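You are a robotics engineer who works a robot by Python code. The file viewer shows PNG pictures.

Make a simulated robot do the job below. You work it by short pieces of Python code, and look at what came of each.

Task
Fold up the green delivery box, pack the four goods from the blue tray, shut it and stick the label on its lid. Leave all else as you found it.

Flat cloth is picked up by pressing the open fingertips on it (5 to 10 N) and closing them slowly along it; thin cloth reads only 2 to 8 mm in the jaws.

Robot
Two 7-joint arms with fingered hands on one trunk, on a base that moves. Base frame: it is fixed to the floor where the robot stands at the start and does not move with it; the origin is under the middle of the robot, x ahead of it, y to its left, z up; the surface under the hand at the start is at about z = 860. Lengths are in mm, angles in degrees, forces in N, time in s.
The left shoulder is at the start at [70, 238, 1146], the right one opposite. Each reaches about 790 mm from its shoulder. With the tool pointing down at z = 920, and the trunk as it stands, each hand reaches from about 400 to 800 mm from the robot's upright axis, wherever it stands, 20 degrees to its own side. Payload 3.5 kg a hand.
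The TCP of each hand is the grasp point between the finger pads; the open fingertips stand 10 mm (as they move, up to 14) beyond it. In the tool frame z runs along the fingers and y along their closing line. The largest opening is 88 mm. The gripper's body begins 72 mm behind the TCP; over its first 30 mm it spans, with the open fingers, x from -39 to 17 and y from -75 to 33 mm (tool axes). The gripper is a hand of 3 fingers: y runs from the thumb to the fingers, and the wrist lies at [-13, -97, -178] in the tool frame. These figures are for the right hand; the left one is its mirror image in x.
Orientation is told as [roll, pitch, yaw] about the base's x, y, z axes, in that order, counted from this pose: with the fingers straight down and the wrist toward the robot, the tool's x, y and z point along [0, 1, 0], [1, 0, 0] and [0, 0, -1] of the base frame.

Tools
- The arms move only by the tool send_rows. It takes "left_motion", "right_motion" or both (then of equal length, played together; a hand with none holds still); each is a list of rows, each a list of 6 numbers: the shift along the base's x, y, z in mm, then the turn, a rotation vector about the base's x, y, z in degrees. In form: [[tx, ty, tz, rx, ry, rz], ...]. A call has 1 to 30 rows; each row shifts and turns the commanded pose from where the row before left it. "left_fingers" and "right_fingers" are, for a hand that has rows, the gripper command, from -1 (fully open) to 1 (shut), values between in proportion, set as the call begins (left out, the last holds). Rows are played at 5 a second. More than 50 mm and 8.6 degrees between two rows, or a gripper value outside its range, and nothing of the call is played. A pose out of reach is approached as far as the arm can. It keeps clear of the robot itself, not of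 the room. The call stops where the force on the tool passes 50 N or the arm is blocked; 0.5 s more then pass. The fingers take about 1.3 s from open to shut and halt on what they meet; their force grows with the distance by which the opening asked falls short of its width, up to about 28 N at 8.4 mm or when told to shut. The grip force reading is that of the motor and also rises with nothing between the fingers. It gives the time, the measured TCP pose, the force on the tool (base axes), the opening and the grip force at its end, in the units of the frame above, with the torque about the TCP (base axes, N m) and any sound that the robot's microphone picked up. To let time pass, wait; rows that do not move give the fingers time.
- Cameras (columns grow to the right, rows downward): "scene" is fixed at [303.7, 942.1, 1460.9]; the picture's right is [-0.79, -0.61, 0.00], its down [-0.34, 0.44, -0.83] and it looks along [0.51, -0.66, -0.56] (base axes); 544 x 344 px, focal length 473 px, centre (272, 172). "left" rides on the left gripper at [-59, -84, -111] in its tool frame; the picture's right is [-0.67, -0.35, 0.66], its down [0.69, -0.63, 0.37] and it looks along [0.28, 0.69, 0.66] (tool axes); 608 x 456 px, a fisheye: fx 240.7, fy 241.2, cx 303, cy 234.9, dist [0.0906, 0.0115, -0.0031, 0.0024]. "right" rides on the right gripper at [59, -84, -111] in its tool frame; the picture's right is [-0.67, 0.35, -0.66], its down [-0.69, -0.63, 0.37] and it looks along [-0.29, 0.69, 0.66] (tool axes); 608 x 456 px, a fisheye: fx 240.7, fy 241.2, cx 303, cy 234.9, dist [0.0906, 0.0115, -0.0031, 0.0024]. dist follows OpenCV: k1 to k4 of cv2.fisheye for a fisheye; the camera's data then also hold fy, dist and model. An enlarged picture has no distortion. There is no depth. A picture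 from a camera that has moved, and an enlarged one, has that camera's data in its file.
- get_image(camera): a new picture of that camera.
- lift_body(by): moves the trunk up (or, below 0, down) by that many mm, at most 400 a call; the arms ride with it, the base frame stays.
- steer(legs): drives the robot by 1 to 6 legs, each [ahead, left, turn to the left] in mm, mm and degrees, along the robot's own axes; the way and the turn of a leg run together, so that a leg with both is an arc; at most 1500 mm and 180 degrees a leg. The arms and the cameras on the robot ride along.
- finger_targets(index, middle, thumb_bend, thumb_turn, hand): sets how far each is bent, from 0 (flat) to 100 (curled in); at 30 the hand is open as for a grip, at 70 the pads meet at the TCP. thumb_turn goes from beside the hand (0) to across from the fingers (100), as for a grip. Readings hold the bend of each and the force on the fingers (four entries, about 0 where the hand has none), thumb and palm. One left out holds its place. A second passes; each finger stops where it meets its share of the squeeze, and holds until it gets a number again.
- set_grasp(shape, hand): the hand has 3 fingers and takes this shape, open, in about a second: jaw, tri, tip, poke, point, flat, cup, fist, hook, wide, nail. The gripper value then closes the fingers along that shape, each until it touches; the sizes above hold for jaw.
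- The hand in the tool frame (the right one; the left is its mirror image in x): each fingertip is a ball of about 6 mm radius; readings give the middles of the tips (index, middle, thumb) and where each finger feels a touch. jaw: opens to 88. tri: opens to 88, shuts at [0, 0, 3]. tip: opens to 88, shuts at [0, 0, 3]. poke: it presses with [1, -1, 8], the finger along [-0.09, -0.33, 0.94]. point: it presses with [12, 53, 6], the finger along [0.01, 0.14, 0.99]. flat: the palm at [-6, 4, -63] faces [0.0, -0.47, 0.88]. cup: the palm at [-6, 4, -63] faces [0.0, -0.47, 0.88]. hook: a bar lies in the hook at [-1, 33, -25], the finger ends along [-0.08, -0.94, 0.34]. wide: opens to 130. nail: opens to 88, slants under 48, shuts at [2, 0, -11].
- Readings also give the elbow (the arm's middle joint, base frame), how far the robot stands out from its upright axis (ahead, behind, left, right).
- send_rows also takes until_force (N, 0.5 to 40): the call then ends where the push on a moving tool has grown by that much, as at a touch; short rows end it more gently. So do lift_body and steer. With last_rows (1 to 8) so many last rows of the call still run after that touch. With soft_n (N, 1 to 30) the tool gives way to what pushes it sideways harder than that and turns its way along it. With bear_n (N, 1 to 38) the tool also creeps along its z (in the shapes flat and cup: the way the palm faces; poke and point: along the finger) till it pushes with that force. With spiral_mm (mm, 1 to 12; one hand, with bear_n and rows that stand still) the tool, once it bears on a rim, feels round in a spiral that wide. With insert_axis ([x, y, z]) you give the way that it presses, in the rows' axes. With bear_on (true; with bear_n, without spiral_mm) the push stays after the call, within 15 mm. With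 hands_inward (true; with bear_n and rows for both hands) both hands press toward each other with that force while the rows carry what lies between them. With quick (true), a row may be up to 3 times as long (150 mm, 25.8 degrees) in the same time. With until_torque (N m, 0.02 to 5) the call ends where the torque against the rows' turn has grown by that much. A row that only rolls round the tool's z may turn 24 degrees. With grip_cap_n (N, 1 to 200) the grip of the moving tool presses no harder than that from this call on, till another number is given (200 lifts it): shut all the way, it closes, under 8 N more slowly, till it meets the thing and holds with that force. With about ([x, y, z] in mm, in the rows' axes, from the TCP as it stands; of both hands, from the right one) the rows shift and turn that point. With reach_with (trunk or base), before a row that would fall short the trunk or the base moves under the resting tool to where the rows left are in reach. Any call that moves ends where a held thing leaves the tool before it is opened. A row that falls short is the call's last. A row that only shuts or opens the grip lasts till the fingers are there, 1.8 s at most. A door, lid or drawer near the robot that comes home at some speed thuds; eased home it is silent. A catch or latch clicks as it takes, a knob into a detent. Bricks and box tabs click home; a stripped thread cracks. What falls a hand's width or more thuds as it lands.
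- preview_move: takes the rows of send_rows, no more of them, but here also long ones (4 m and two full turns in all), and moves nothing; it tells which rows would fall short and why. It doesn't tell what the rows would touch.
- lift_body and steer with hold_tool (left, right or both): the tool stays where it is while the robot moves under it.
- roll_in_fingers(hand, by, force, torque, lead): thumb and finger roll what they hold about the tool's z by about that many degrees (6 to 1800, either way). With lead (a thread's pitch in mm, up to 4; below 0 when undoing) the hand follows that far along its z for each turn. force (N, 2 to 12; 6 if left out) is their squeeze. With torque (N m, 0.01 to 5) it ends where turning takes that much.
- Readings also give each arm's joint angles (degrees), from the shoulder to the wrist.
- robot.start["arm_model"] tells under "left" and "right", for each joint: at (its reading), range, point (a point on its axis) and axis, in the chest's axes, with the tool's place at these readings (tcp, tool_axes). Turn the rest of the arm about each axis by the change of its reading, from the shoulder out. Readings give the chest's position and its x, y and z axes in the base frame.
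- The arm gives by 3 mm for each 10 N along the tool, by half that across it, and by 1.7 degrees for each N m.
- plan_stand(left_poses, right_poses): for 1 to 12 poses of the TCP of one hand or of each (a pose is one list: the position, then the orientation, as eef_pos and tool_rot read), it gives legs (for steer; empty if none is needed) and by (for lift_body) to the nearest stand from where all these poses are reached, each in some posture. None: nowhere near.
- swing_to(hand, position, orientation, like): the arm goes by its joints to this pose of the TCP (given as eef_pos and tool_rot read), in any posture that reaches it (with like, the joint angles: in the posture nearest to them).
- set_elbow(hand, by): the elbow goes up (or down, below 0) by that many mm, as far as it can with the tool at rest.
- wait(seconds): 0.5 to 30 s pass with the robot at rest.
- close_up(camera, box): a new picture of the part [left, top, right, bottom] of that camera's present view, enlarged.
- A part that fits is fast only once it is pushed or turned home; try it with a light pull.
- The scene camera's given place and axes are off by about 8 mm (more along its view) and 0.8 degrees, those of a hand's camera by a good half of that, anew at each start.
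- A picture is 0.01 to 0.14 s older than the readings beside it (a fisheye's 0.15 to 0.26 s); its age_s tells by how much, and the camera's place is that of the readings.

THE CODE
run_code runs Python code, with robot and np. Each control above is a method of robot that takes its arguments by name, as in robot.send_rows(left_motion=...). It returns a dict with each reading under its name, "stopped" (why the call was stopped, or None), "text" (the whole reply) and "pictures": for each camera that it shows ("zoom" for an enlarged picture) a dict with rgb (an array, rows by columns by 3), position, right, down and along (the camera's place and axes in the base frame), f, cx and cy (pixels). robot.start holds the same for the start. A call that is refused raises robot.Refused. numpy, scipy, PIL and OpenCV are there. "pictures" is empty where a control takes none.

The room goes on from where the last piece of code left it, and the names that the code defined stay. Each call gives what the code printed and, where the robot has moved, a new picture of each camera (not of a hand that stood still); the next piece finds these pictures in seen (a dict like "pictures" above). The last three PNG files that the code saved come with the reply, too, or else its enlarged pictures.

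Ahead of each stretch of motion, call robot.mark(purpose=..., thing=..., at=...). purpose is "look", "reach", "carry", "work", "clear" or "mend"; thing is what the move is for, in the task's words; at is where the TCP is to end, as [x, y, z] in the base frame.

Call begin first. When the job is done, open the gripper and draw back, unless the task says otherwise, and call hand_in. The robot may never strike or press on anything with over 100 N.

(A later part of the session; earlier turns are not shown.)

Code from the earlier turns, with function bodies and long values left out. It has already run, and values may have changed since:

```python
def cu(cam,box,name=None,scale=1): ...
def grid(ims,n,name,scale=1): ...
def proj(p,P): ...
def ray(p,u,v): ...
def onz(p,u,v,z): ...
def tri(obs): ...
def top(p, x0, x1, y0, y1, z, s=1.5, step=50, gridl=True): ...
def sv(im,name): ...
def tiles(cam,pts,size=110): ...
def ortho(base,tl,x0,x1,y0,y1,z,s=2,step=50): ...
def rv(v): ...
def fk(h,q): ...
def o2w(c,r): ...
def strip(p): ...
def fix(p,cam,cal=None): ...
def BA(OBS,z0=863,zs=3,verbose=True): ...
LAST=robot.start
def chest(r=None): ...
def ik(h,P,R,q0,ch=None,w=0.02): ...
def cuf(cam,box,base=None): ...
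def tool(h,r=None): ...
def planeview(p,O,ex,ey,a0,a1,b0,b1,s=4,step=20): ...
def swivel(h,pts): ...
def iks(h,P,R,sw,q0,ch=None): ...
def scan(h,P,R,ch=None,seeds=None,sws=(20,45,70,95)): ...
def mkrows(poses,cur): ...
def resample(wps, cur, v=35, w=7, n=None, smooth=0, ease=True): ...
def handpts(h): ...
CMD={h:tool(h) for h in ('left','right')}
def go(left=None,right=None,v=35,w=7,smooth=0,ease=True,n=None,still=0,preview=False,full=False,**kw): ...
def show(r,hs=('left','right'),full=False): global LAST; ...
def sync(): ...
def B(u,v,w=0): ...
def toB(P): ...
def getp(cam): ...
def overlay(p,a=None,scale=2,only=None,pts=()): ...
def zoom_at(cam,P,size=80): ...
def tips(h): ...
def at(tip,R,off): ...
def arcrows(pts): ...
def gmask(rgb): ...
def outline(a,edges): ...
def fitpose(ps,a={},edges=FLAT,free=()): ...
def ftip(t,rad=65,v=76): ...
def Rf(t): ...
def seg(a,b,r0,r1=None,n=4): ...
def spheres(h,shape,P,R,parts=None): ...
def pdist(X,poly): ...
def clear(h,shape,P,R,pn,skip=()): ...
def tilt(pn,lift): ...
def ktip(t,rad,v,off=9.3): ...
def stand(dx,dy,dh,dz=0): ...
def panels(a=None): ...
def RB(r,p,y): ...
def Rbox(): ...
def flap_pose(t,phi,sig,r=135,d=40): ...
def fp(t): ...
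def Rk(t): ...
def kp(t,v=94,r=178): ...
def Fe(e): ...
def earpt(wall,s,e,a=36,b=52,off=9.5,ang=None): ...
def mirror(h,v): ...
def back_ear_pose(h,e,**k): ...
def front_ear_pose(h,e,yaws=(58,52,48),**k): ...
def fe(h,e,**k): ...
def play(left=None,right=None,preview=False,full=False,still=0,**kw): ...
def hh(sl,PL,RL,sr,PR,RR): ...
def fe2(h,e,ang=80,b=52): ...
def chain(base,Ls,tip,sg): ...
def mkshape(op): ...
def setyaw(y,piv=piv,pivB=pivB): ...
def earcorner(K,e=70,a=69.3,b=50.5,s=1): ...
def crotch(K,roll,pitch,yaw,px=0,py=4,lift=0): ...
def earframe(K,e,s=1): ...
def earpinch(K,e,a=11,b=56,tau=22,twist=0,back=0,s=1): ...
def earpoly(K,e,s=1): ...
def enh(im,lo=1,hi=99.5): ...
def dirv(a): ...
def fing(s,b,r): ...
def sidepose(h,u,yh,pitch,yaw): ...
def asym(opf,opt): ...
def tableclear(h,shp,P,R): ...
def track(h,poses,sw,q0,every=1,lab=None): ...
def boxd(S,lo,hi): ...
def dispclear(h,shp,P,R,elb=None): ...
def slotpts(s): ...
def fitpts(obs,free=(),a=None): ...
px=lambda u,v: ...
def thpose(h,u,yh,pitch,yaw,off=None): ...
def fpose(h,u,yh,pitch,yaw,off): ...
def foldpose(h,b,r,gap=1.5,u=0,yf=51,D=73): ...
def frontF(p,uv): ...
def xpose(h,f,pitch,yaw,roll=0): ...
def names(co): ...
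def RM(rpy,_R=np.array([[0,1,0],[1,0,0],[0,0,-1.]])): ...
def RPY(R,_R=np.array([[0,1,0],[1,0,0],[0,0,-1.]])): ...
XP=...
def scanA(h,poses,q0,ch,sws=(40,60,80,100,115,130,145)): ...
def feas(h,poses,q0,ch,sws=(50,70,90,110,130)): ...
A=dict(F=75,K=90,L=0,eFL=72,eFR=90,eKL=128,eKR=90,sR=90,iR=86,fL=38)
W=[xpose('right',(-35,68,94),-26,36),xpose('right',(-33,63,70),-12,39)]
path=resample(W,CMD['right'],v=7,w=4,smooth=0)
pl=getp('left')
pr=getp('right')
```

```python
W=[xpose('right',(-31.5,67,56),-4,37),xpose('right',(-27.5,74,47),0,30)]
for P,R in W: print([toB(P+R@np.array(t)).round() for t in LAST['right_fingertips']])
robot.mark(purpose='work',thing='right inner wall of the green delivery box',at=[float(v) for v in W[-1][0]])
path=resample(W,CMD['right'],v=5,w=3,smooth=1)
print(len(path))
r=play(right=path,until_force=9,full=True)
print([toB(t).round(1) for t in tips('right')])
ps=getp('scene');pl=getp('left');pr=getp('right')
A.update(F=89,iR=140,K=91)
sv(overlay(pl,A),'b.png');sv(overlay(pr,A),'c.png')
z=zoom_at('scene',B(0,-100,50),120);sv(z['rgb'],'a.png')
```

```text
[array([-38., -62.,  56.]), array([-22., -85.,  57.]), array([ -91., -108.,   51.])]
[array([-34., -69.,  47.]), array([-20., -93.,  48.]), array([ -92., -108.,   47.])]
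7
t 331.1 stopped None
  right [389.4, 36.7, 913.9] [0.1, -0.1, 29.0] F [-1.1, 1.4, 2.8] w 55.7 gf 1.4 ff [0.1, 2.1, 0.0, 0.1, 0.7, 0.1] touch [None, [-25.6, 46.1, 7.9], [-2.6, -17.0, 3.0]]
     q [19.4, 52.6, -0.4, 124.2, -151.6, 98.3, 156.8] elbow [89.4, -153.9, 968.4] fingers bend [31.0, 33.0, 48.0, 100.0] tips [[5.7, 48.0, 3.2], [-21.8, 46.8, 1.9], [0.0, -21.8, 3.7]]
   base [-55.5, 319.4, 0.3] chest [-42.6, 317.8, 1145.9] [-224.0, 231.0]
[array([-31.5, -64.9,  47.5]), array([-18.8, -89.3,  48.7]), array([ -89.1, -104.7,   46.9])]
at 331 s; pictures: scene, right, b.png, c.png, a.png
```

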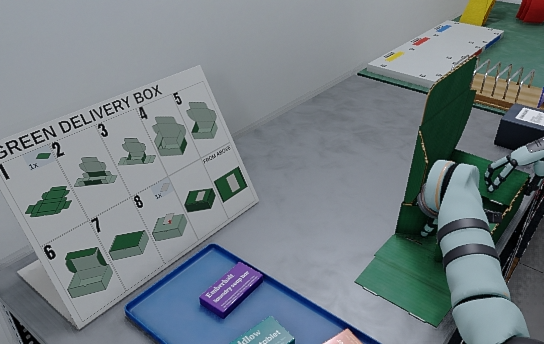

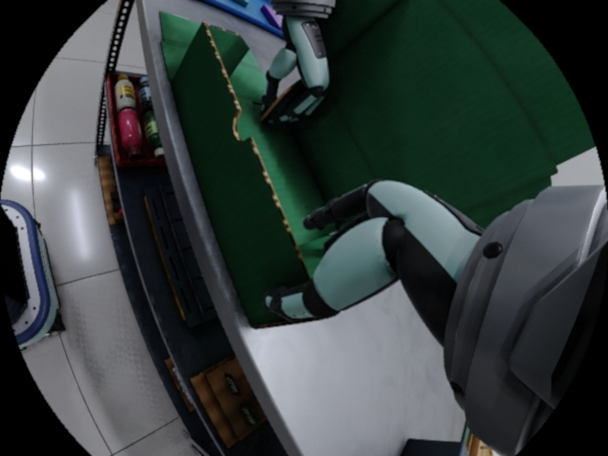

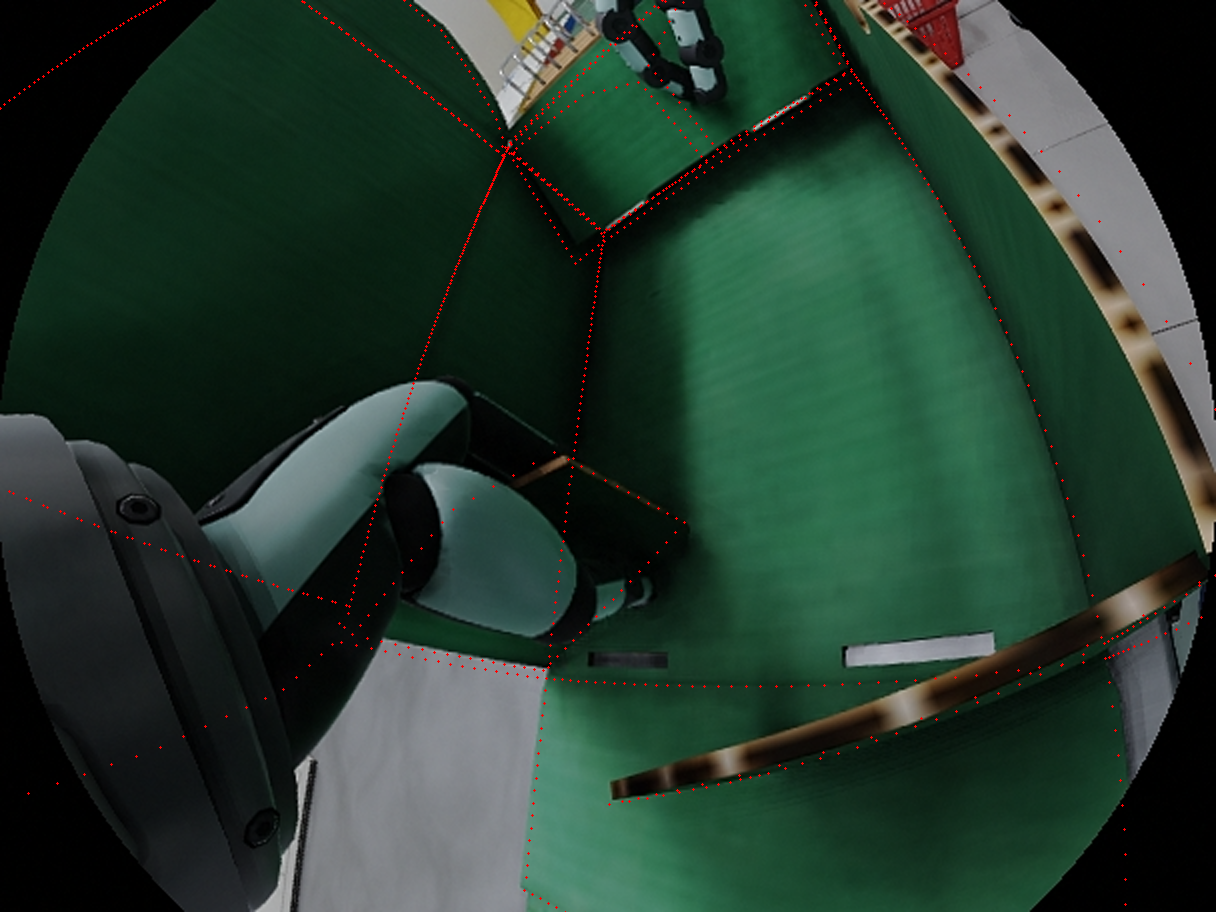

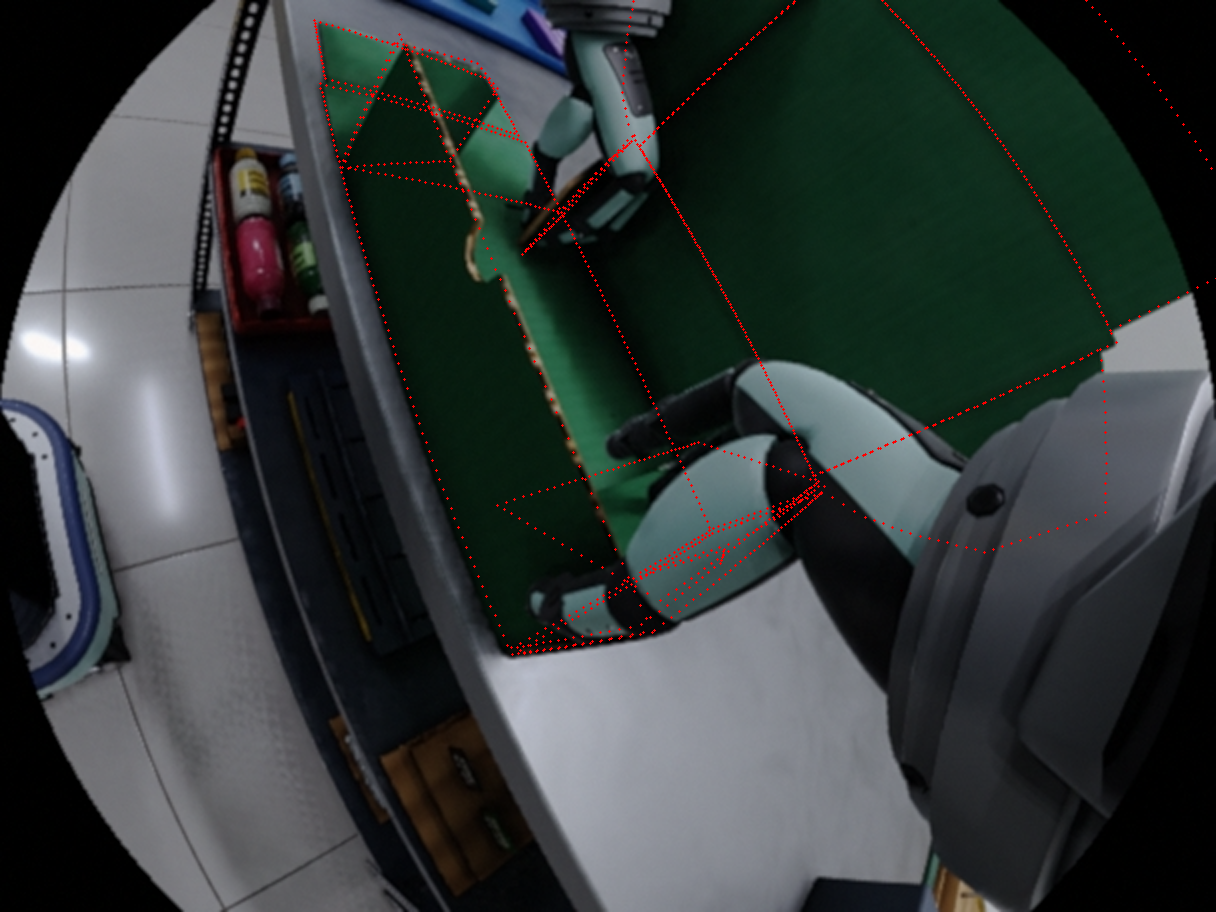

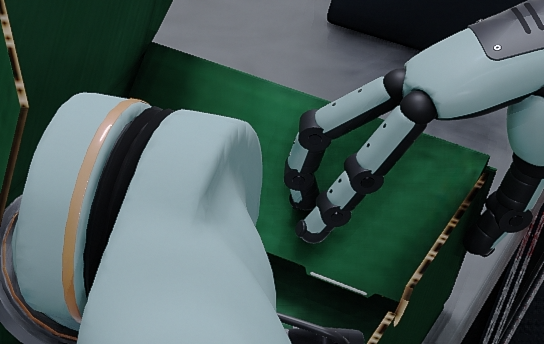

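```python
MO=np.array([-21.8,46.8,1.9])
def mpose(f,pitch,yaw): return at(B(*f),RB(0,pitch,yaw),MO)
W=[mpose((-26,-94,45),0,36),mpose((-35,-96,43),0,47),mpose((-33,-96,43),0,62),mpose((-15,-96,43),0,78),mpose((10,-96,43),0,90)]
A.update(F=86,sR=80,iR=150);pn=panels(A)
for P,R in W: print(toB(P).round(),toB(P+R@[0,-22,3]).round(),clear('right','asym',P,R,pn,skip=('iR',)),hh('o0',*tool('left'),'asym',P,R))
CMD['right']=tool('right')
path=resample(W,CMD['right'],v=12,w=5.5,smooth=1);print(len(path))
play(right=path,preview=True)
print(feas('right',path[::2],np.array(LAST['right_joint angles']),chest()))
```

```text
[ -77. -104.   47.] [ -94. -117.   44.] {'idx': ('F', 28), 'mid': ('eFR', 26), 'th': ('F', 5), 'palm': ('F', 32), 'body': ('F', 49)} 143
[ -83. -115.   45.] [ -98. -131.   42.] {'idx': ('F', 16), 'mid': ('eFR', 21), 'th': ('F', 11), 'palm': ('F', 29), 'body': ('sR', 50)} 154
[ -74. -127.   45.] [ -85. -147.   42.] {'idx': ('F', 15), 'mid': ('eFR', 18), 'th': ('sR', 10), 'palm': ('F', 30), 'body': ('sR', 52)} 158
[ -46. -137.   45.] [ -51. -159.   42.] {'idx': ('eFR', 16), 'mid': ('eFR', 17), 'th': ('sR', 22), 'palm': ('sR', 30), 'body': ('sR', 57)} 154
[ -12. -143.   45.] [ -12. -165.   42.] {'idx': ('eFR', 13), 'mid': ('eFR', 19), 'th': ('sR', 28), 'palm': ('sR', 30), 'body': ('fR', 41)} 149
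13
13 rows: every row is in reach
right fingertips at the last pose, as now bent (base frame): [[443.0, 33.0, 905.0], [469.0, 31.0, 906.0], [447.0, -37.0, 905.0]]
[13, 22, 30, 38, 47, 57, 65]
at 331 s; pictures: scene
```

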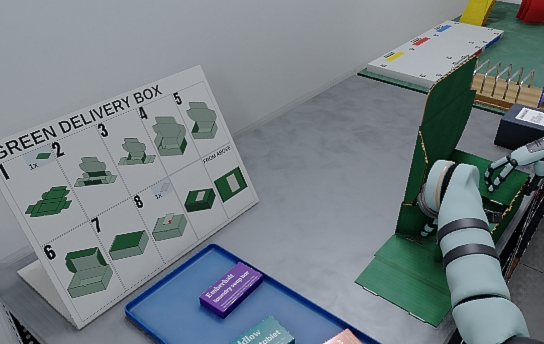

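```python
robot.mark(purpose='work',thing='right double wall of the green delivery box',at=[float(v) for v in W[-1][0]])
r=play(right=path,until_force=10,full=True)
print([toB(t).round(1) for t in tips('right')],toB(tool('right')[0]))
ps=getp('scene');pl=getp('left');pr=getp('right')
sv(overlay(pl,A),'b.png');sv(overlay(pr,A),'c.png')
z=zoom_at('scene',B(0,-100,50),120);sv(z['rgb'],'a.png')
```

```text
t 332.4 stopped stopped in row 3 (right hand): the held thing left the tool; the commanded pose is now the measured one
  right [381.3, 25.9, 911.4] [-0.2, -0.4, 36.3] F [-0.1, 2.3, 0.1] w 55.6 gf 0.9 ff [0.0, 2.2, 0.0, 0.0, 0.5, 0.0] touch [None, [-25.0, 47.5, 8.0], [-2.4, -17.4, 2.2]]
     q [17.0, 53.7, 2.2, 122.3, -144.0, 95.9, 147.6] elbow [75.8, -158.8, 970.8] fingers bend [31.0, 31.0, 48.0, 100.0] tips [[5.7, 48.0, 3.2], [-20.8, 47.0, 1.5], [0.0, -21.8, 3.7]]
   base [-55.5, 319.4, 0.3] chest [-42.4, 317.9, 1145.9] [-224.0, 231.0]
[array([-43.4, -71.1,  45.2]), array([-28.1, -92.8,  47. ]), array([ -95.5, -117.9,   44.2])] [ -78.2 -104.7   48.1]
at 332 s; pictures: scene, right, b.png, c.png, a.png
```

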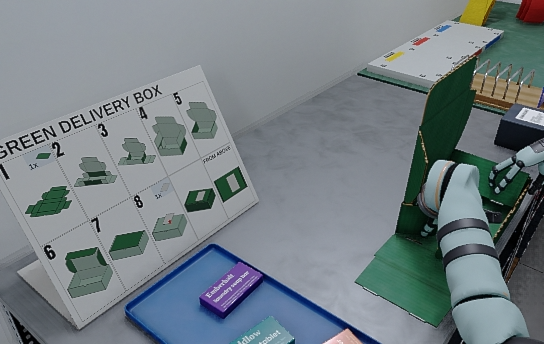

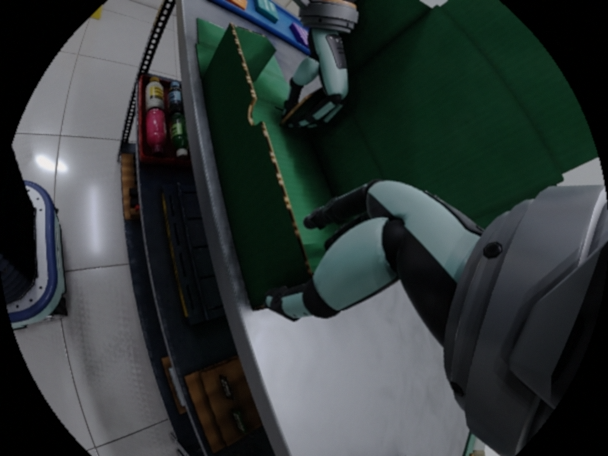

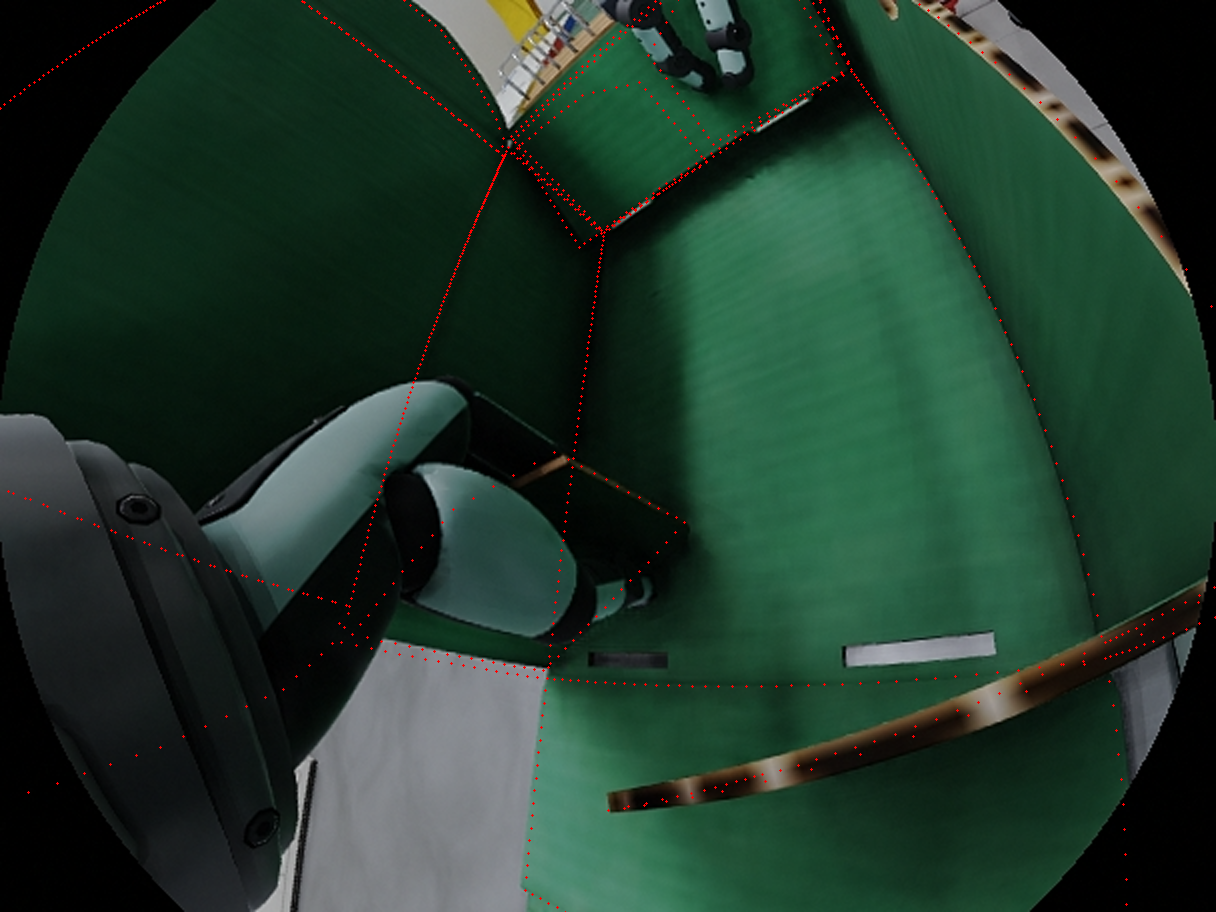

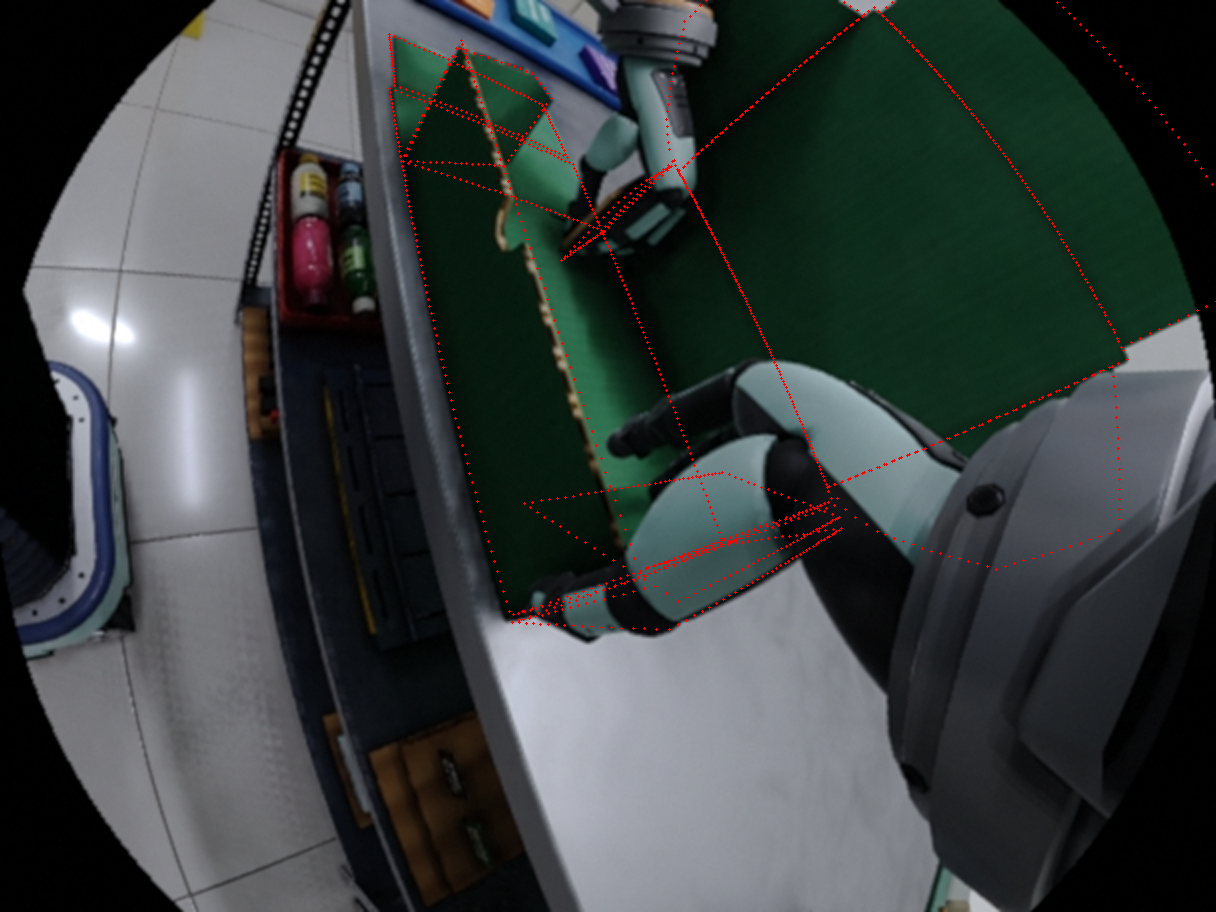

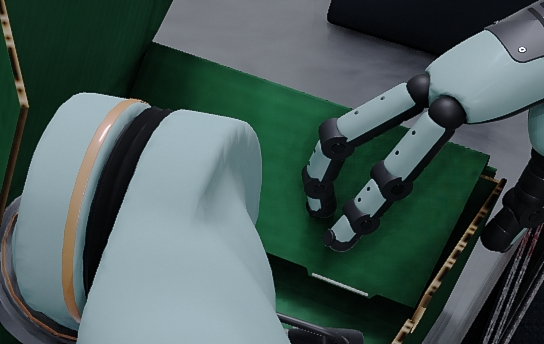

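```python
W=[mpose((-31,-99,43),0,42),mpose((-35,-100,42),0,49),mpose((-32,-100,42),0,63),mpose((-15,-99,42),0,78),mpose((10,-98,42),0,90)]
path=resample(W,CMD['right'],v=12,w=5.5,smooth=1);print(len(path))
r=play(right=path,until_force=10,full=True)
print([toB(t).round(1) for t in tips('right')],toB(tool('right')[0]))
ps=getp('scene');pl=getp('left');pr=getp('right')
sv(overlay(pl,A),'b.png');sv(overlay(pr,A),'c.png')
z=zoom_at('scene',B(0,-100,50),120);sv(z['rgb'],'a.png')
```

```text
12
t 333.4 stopped stopped in row 2 (right hand): the held thing left the tool; the commanded pose is now the measured one
  right [382.8, 21.9, 909.5] [-0.1, -0.1, 39.0] F [1.2, 1.8, 0.6] w 55.3 gf 1.1 ff [0.0, 2.5, 0.1, 0.1, 0.1, 0.0] touch [None, [-25.4, 47.8, 7.4], None]
     q [17.0, 54.4, 2.5, 120.8, -141.1, 95.5, 144.0] elbow [77.1, -162.2, 972.5] fingers bend [31.0, 31.0, 48.0, 100.0] tips [[5.7, 48.0, 3.2], [-20.9, 47.6, 1.6], [0.0, -21.8, 3.7]]
   base [-55.5, 319.4, 0.3] chest [-42.4, 317.9, 1145.9] [-224.0, 231.0]
[array([-43.5, -73.5,  43.1]), array([-26.7, -94.1,  44.7]), array([ -93.3, -122.7,   42.5])] [ -76.6 -108.7   46.2]
at 333 s; pictures: scene, right, b.png, c.png, a.png
```

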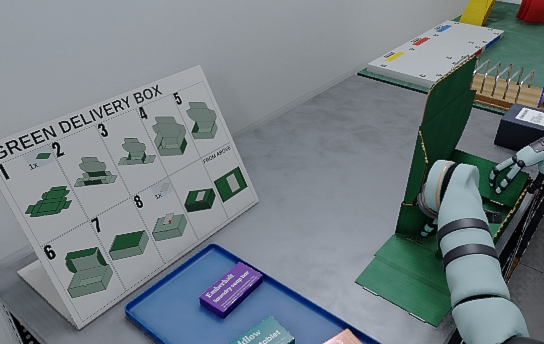

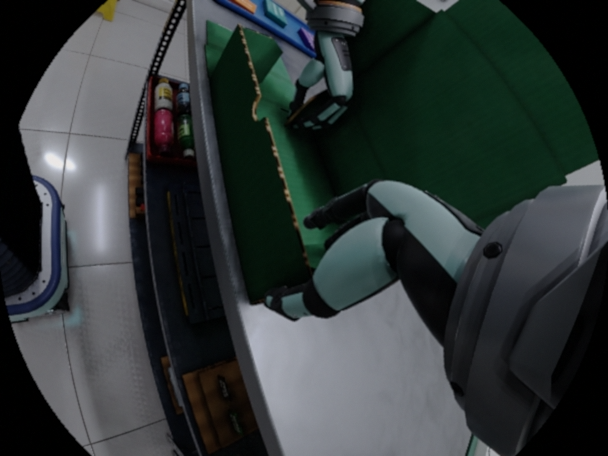

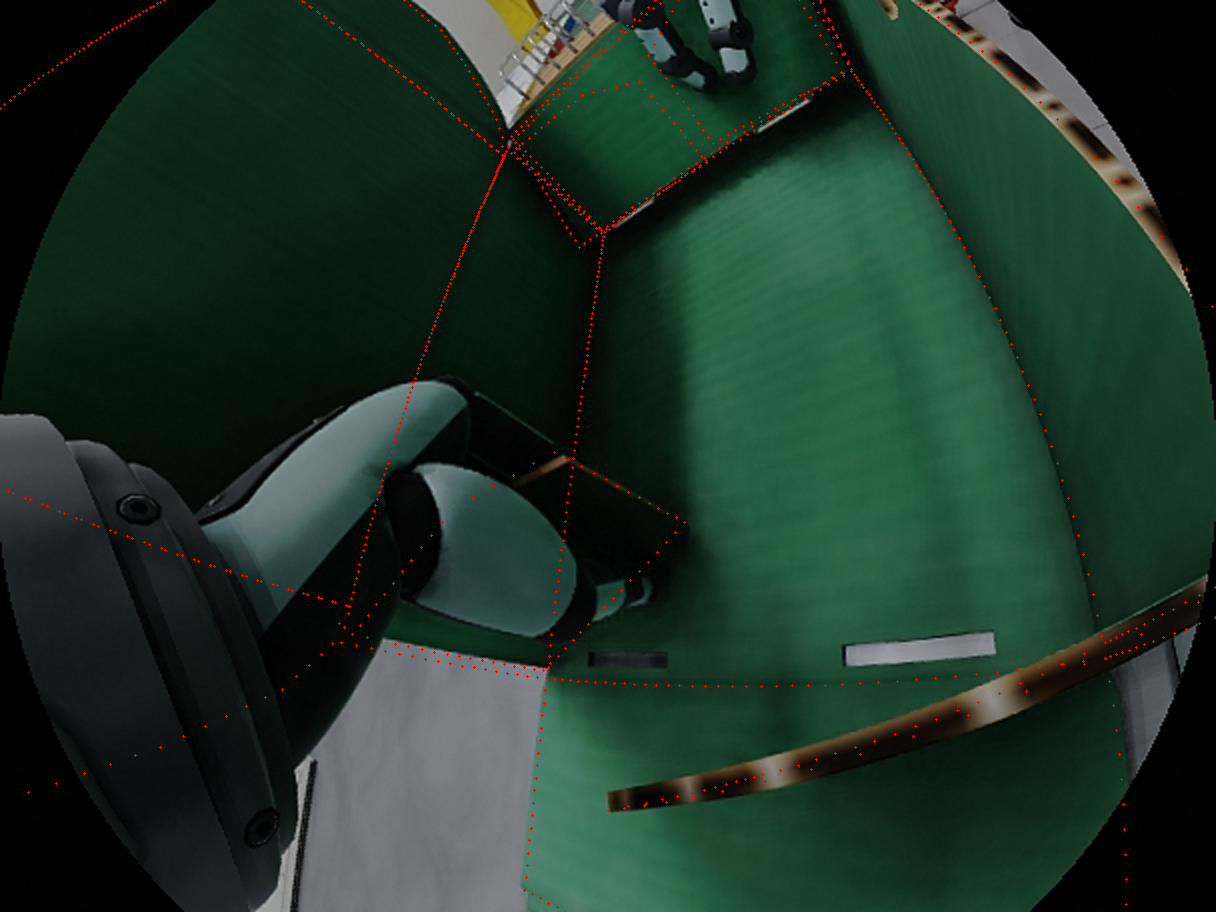

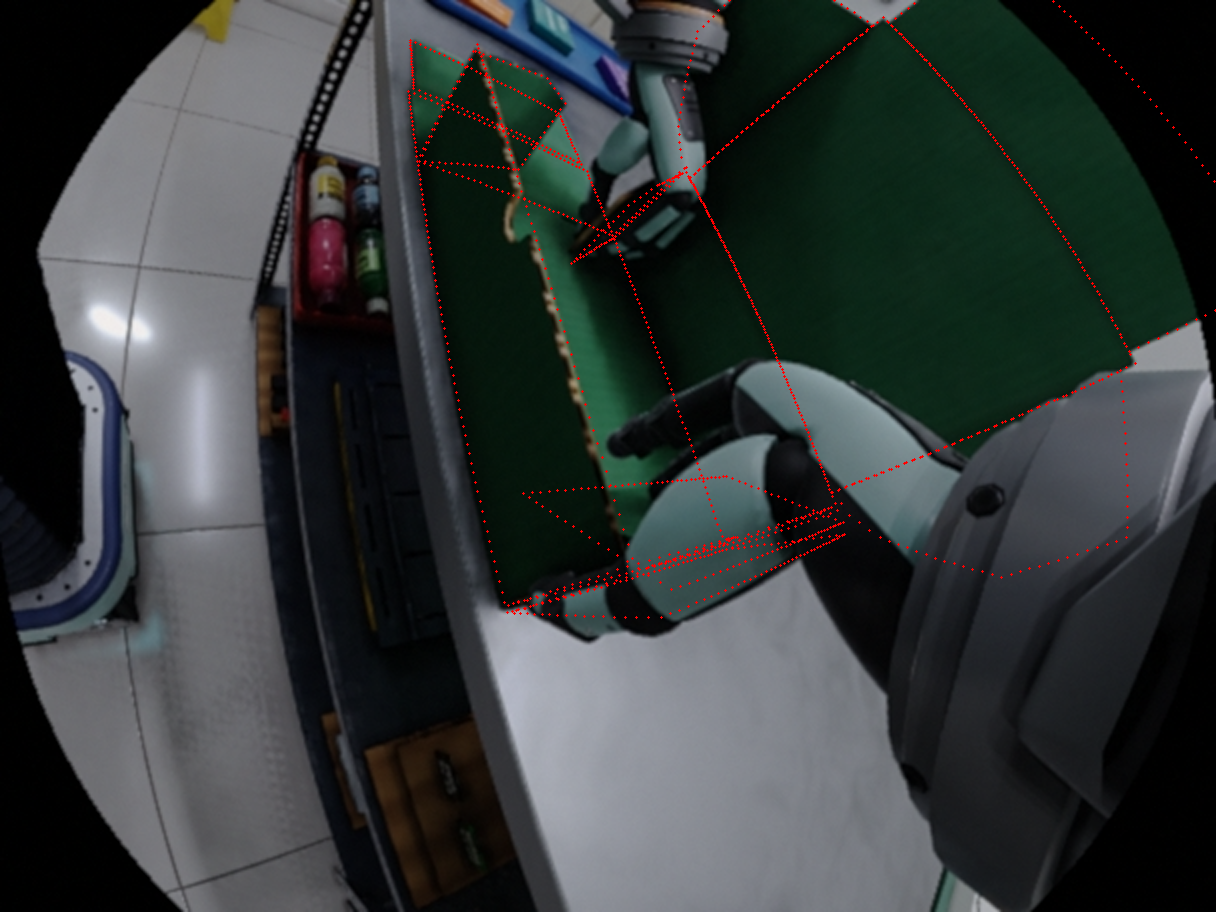

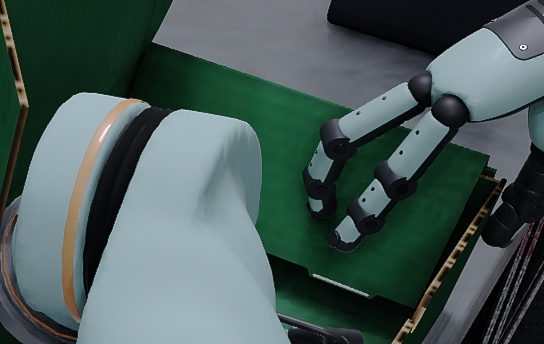

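```python
def onu(p,u,v,U):
    w=ray(p,u,v);o=np.asarray(p['position']);n=Rbox()[:,0];t=((B(U,0,0)-o)@n)/(w@n);return toB(o+w*t)
print(onu(z,153,42,76),onu(z,488,155,-76),onu(z,417,307,-73.5))
W=[mpose((-35,-98,42),0,46),mpose((-35,-100,42),0,52),mpose((-31,-100,42),0,64),mpose((-15,-99,42),0,78),mpose((10,-98,42),0,90)]
A.update(F=84,sR=76,iR=152);pn=panels(A)
for P,R in W: print(toB(P+R@[0,-22,3]).round(),clear('right','asym',P,R,pn,skip=('iR',))['th'])
sv(overlay(z,A,only=('iR','sR','F')),'a.png')
```

```text
[  76.  -138.    73.5] [ -76.  -152.    65.1] [ -73.5 -119.    -3.6]
[ -98. -132.   41.] ('F', 11)
[ -95. -141.   41.] ('sR', 10)
[ -81. -152.   41.] ('sR', 12)
[ -51. -162.   41.] ('sR', 21)
[ -12. -167.   41.] ('sR', 26)
at 333 s; pictures: a.png
```

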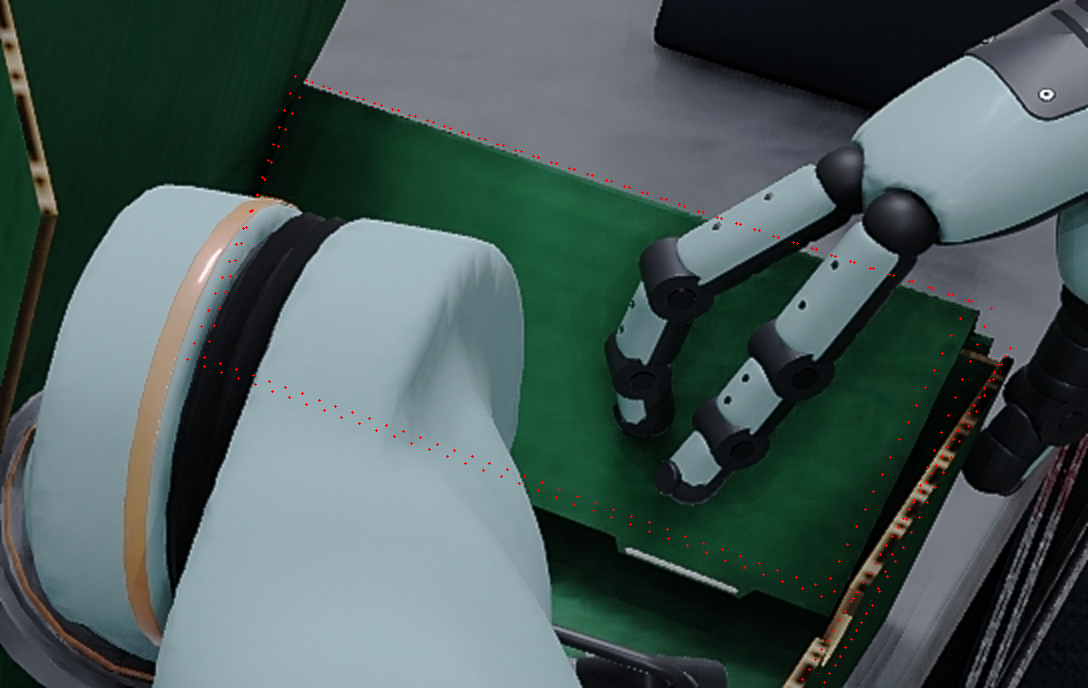

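```python
path=resample(W,CMD['right'],v=12,w=5.5,smooth=1);print(len(path))
r=play(right=path,until_force=10,full=True)
print([toB(t).round(1) for t in tips('right')],toB(tool('right')[0]))
ps=getp('scene');pl=getp('left');pr=getp('right')
sv(overlay(pl,A),'b.png');sv(overlay(pr,A),'c.png')
z=zoom_at('scene',B(0,-100,50),120);sv(z['rgb'],'a.png')
```

```text
11
t 337.5 stopped None
  right [444.7, -15.0, 909.1] [-0.3, -0.1, 88.9] F [-0.7, 2.7, 0.8] w 58.3 gf 1.7 ff [0.1, 2.8, 0.1, 0.0, 0.1, 0.1] touch [None, [-20.7, 45.2, 3.9], None]
     q [44.0, 61.2, -20.6, 80.3, -113.5, 109.2, 73.4] elbow [173.9, -153.1, 1045.3] fingers bend [29.0, 30.0, 48.0, 100.0] tips [[5.2, 51.8, 1.8], [-20.9, 47.6, 1.6], [0.0, -21.8, 3.7]]
   base [-55.5, 319.4, 0.3] chest [-42.2, 317.3, 1147.0] [-224.0, 231.0]
[array([-19.1, -92.7,  44.1]), array([  6.9, -97. ,  44.4]), array([ -14.1, -166.3,   42.1])] [ -14.1 -144.5   45.8]
at 337 s; pictures: scene, right, b.png, c.png, a.png
```

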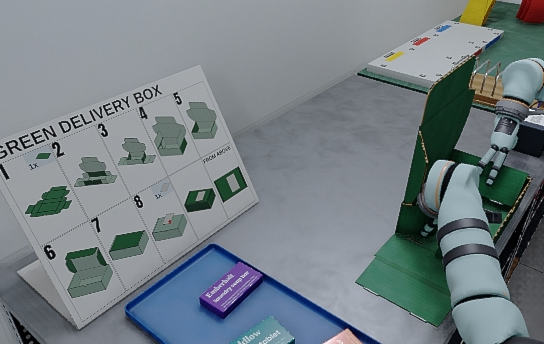

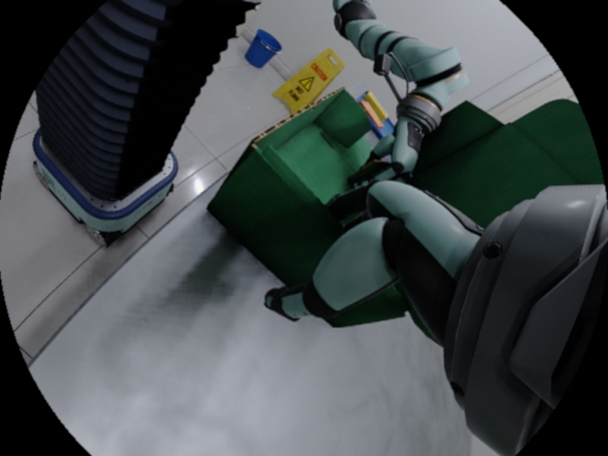

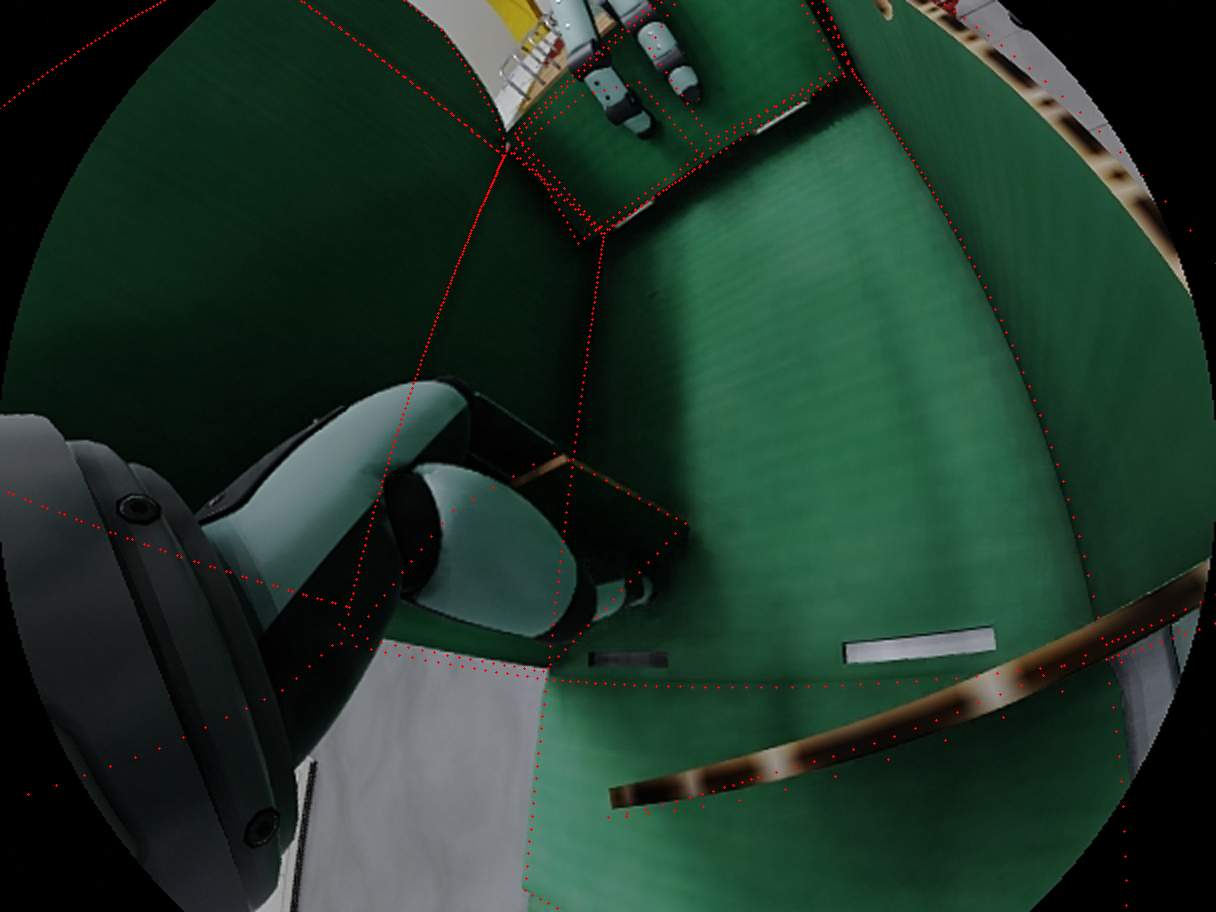

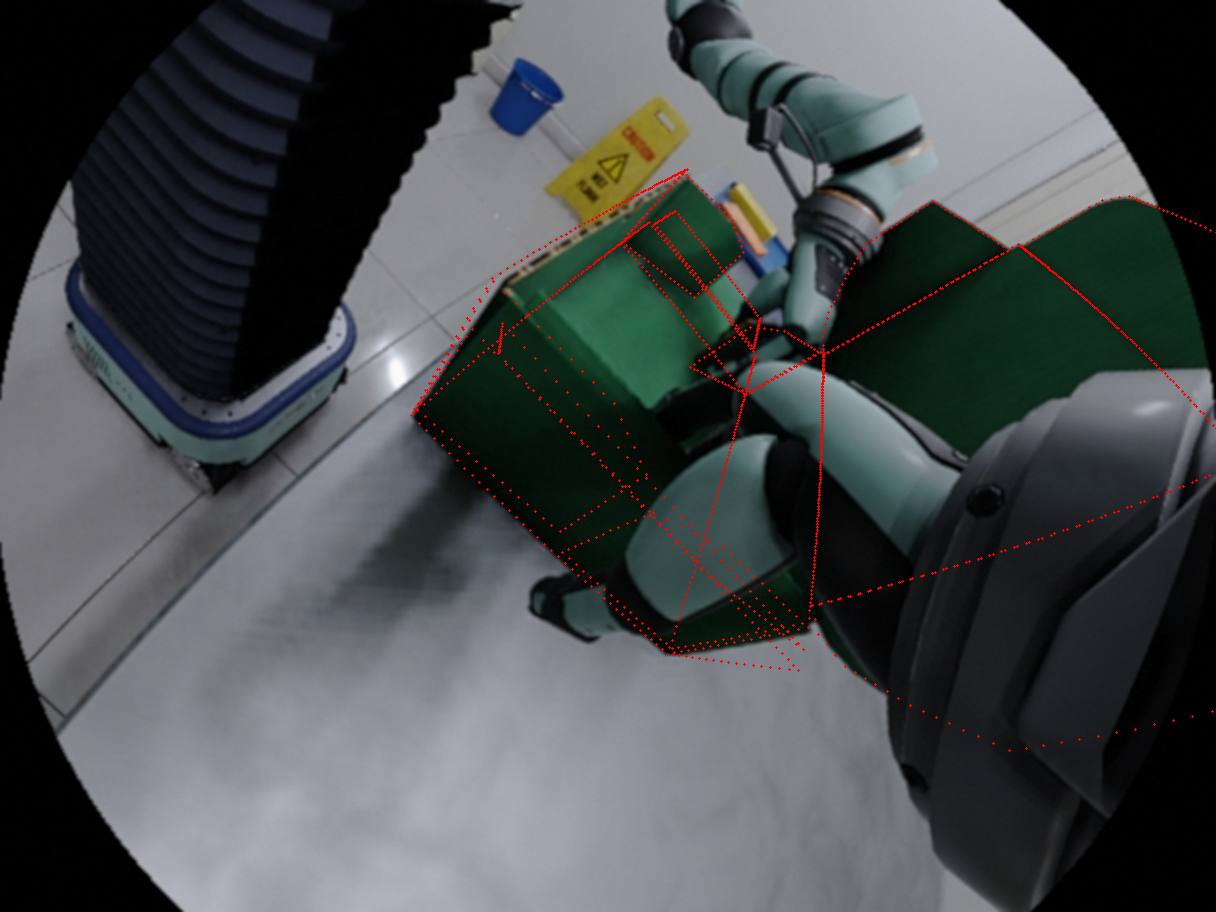

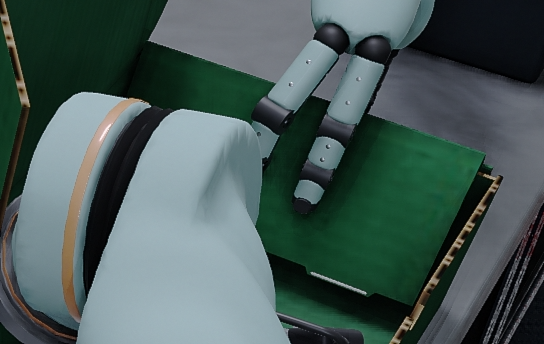

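```python
T=(B(-4,-119.8,30),RB(0,0,90))
robot.mark(purpose='work',thing='right double wall of the green delivery box',at=[float(v) for v in T[0]])
CMD['right']=tool('right')
path=resample([T],CMD['right'],n=4,ease=False)
r=play(right=path,still=4,right_fingers=1,full=True)
print([toB(t).round(1) for t in tips('right')],toB(tool('right')[0]))
print([l for l in r['text'].split('\n') if 'sound' in l.lower() or 'click' in l.lower()])
ps=getp('scene');pl=getp('left');pr=getp('right')
A.update(F=88,sR=90,iR=180)
sv(overlay(pl,A),'b.png');sv(overlay(pr,A),'c.png')
z=zoom_at('left',B(0,-115,10),150);sv(z['rgb'],'a.png')
```

```text
t 340.3 stopped None
  right [457.5, 5.1, 892.8] [0.2, 0.3, 88.7] F [0.3, -7.3, 0.8] w 44.4 gf 28.0 ff [7.8, 1.3, 0.1, 0.0, 17.9, 0.1] touch [[4.9, 34.9, 6.3], [-9.2, 35.1, 6.4], [0.1, 0.4, 0.0]]
     q [46.0, 57.5, -23.0, 78.5, -115.4, 107.2, 75.5] elbow [186.7, -142.8, 1038.0] jaw bend [39.0, 40.0, 66.0, 100.0] tips [[5.6, 38.6, 5.3], [-8.5, 39.2, 4.1], [1.0, -3.0, -0.1]]
   base [-55.5, 319.3, 0.3] chest [-42.0, 315.8, 1146.5] [-224.0, 231.0]
[array([ -7. , -85.6,  24. ]), array([  7.1, -85.1,  25.2]), array([  -2.6, -127.2,   29.6])] [  -1.6 -124.2   29.5]
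[]
at 341 s; pictures: scene, right, b.png, c.png, a.png
```

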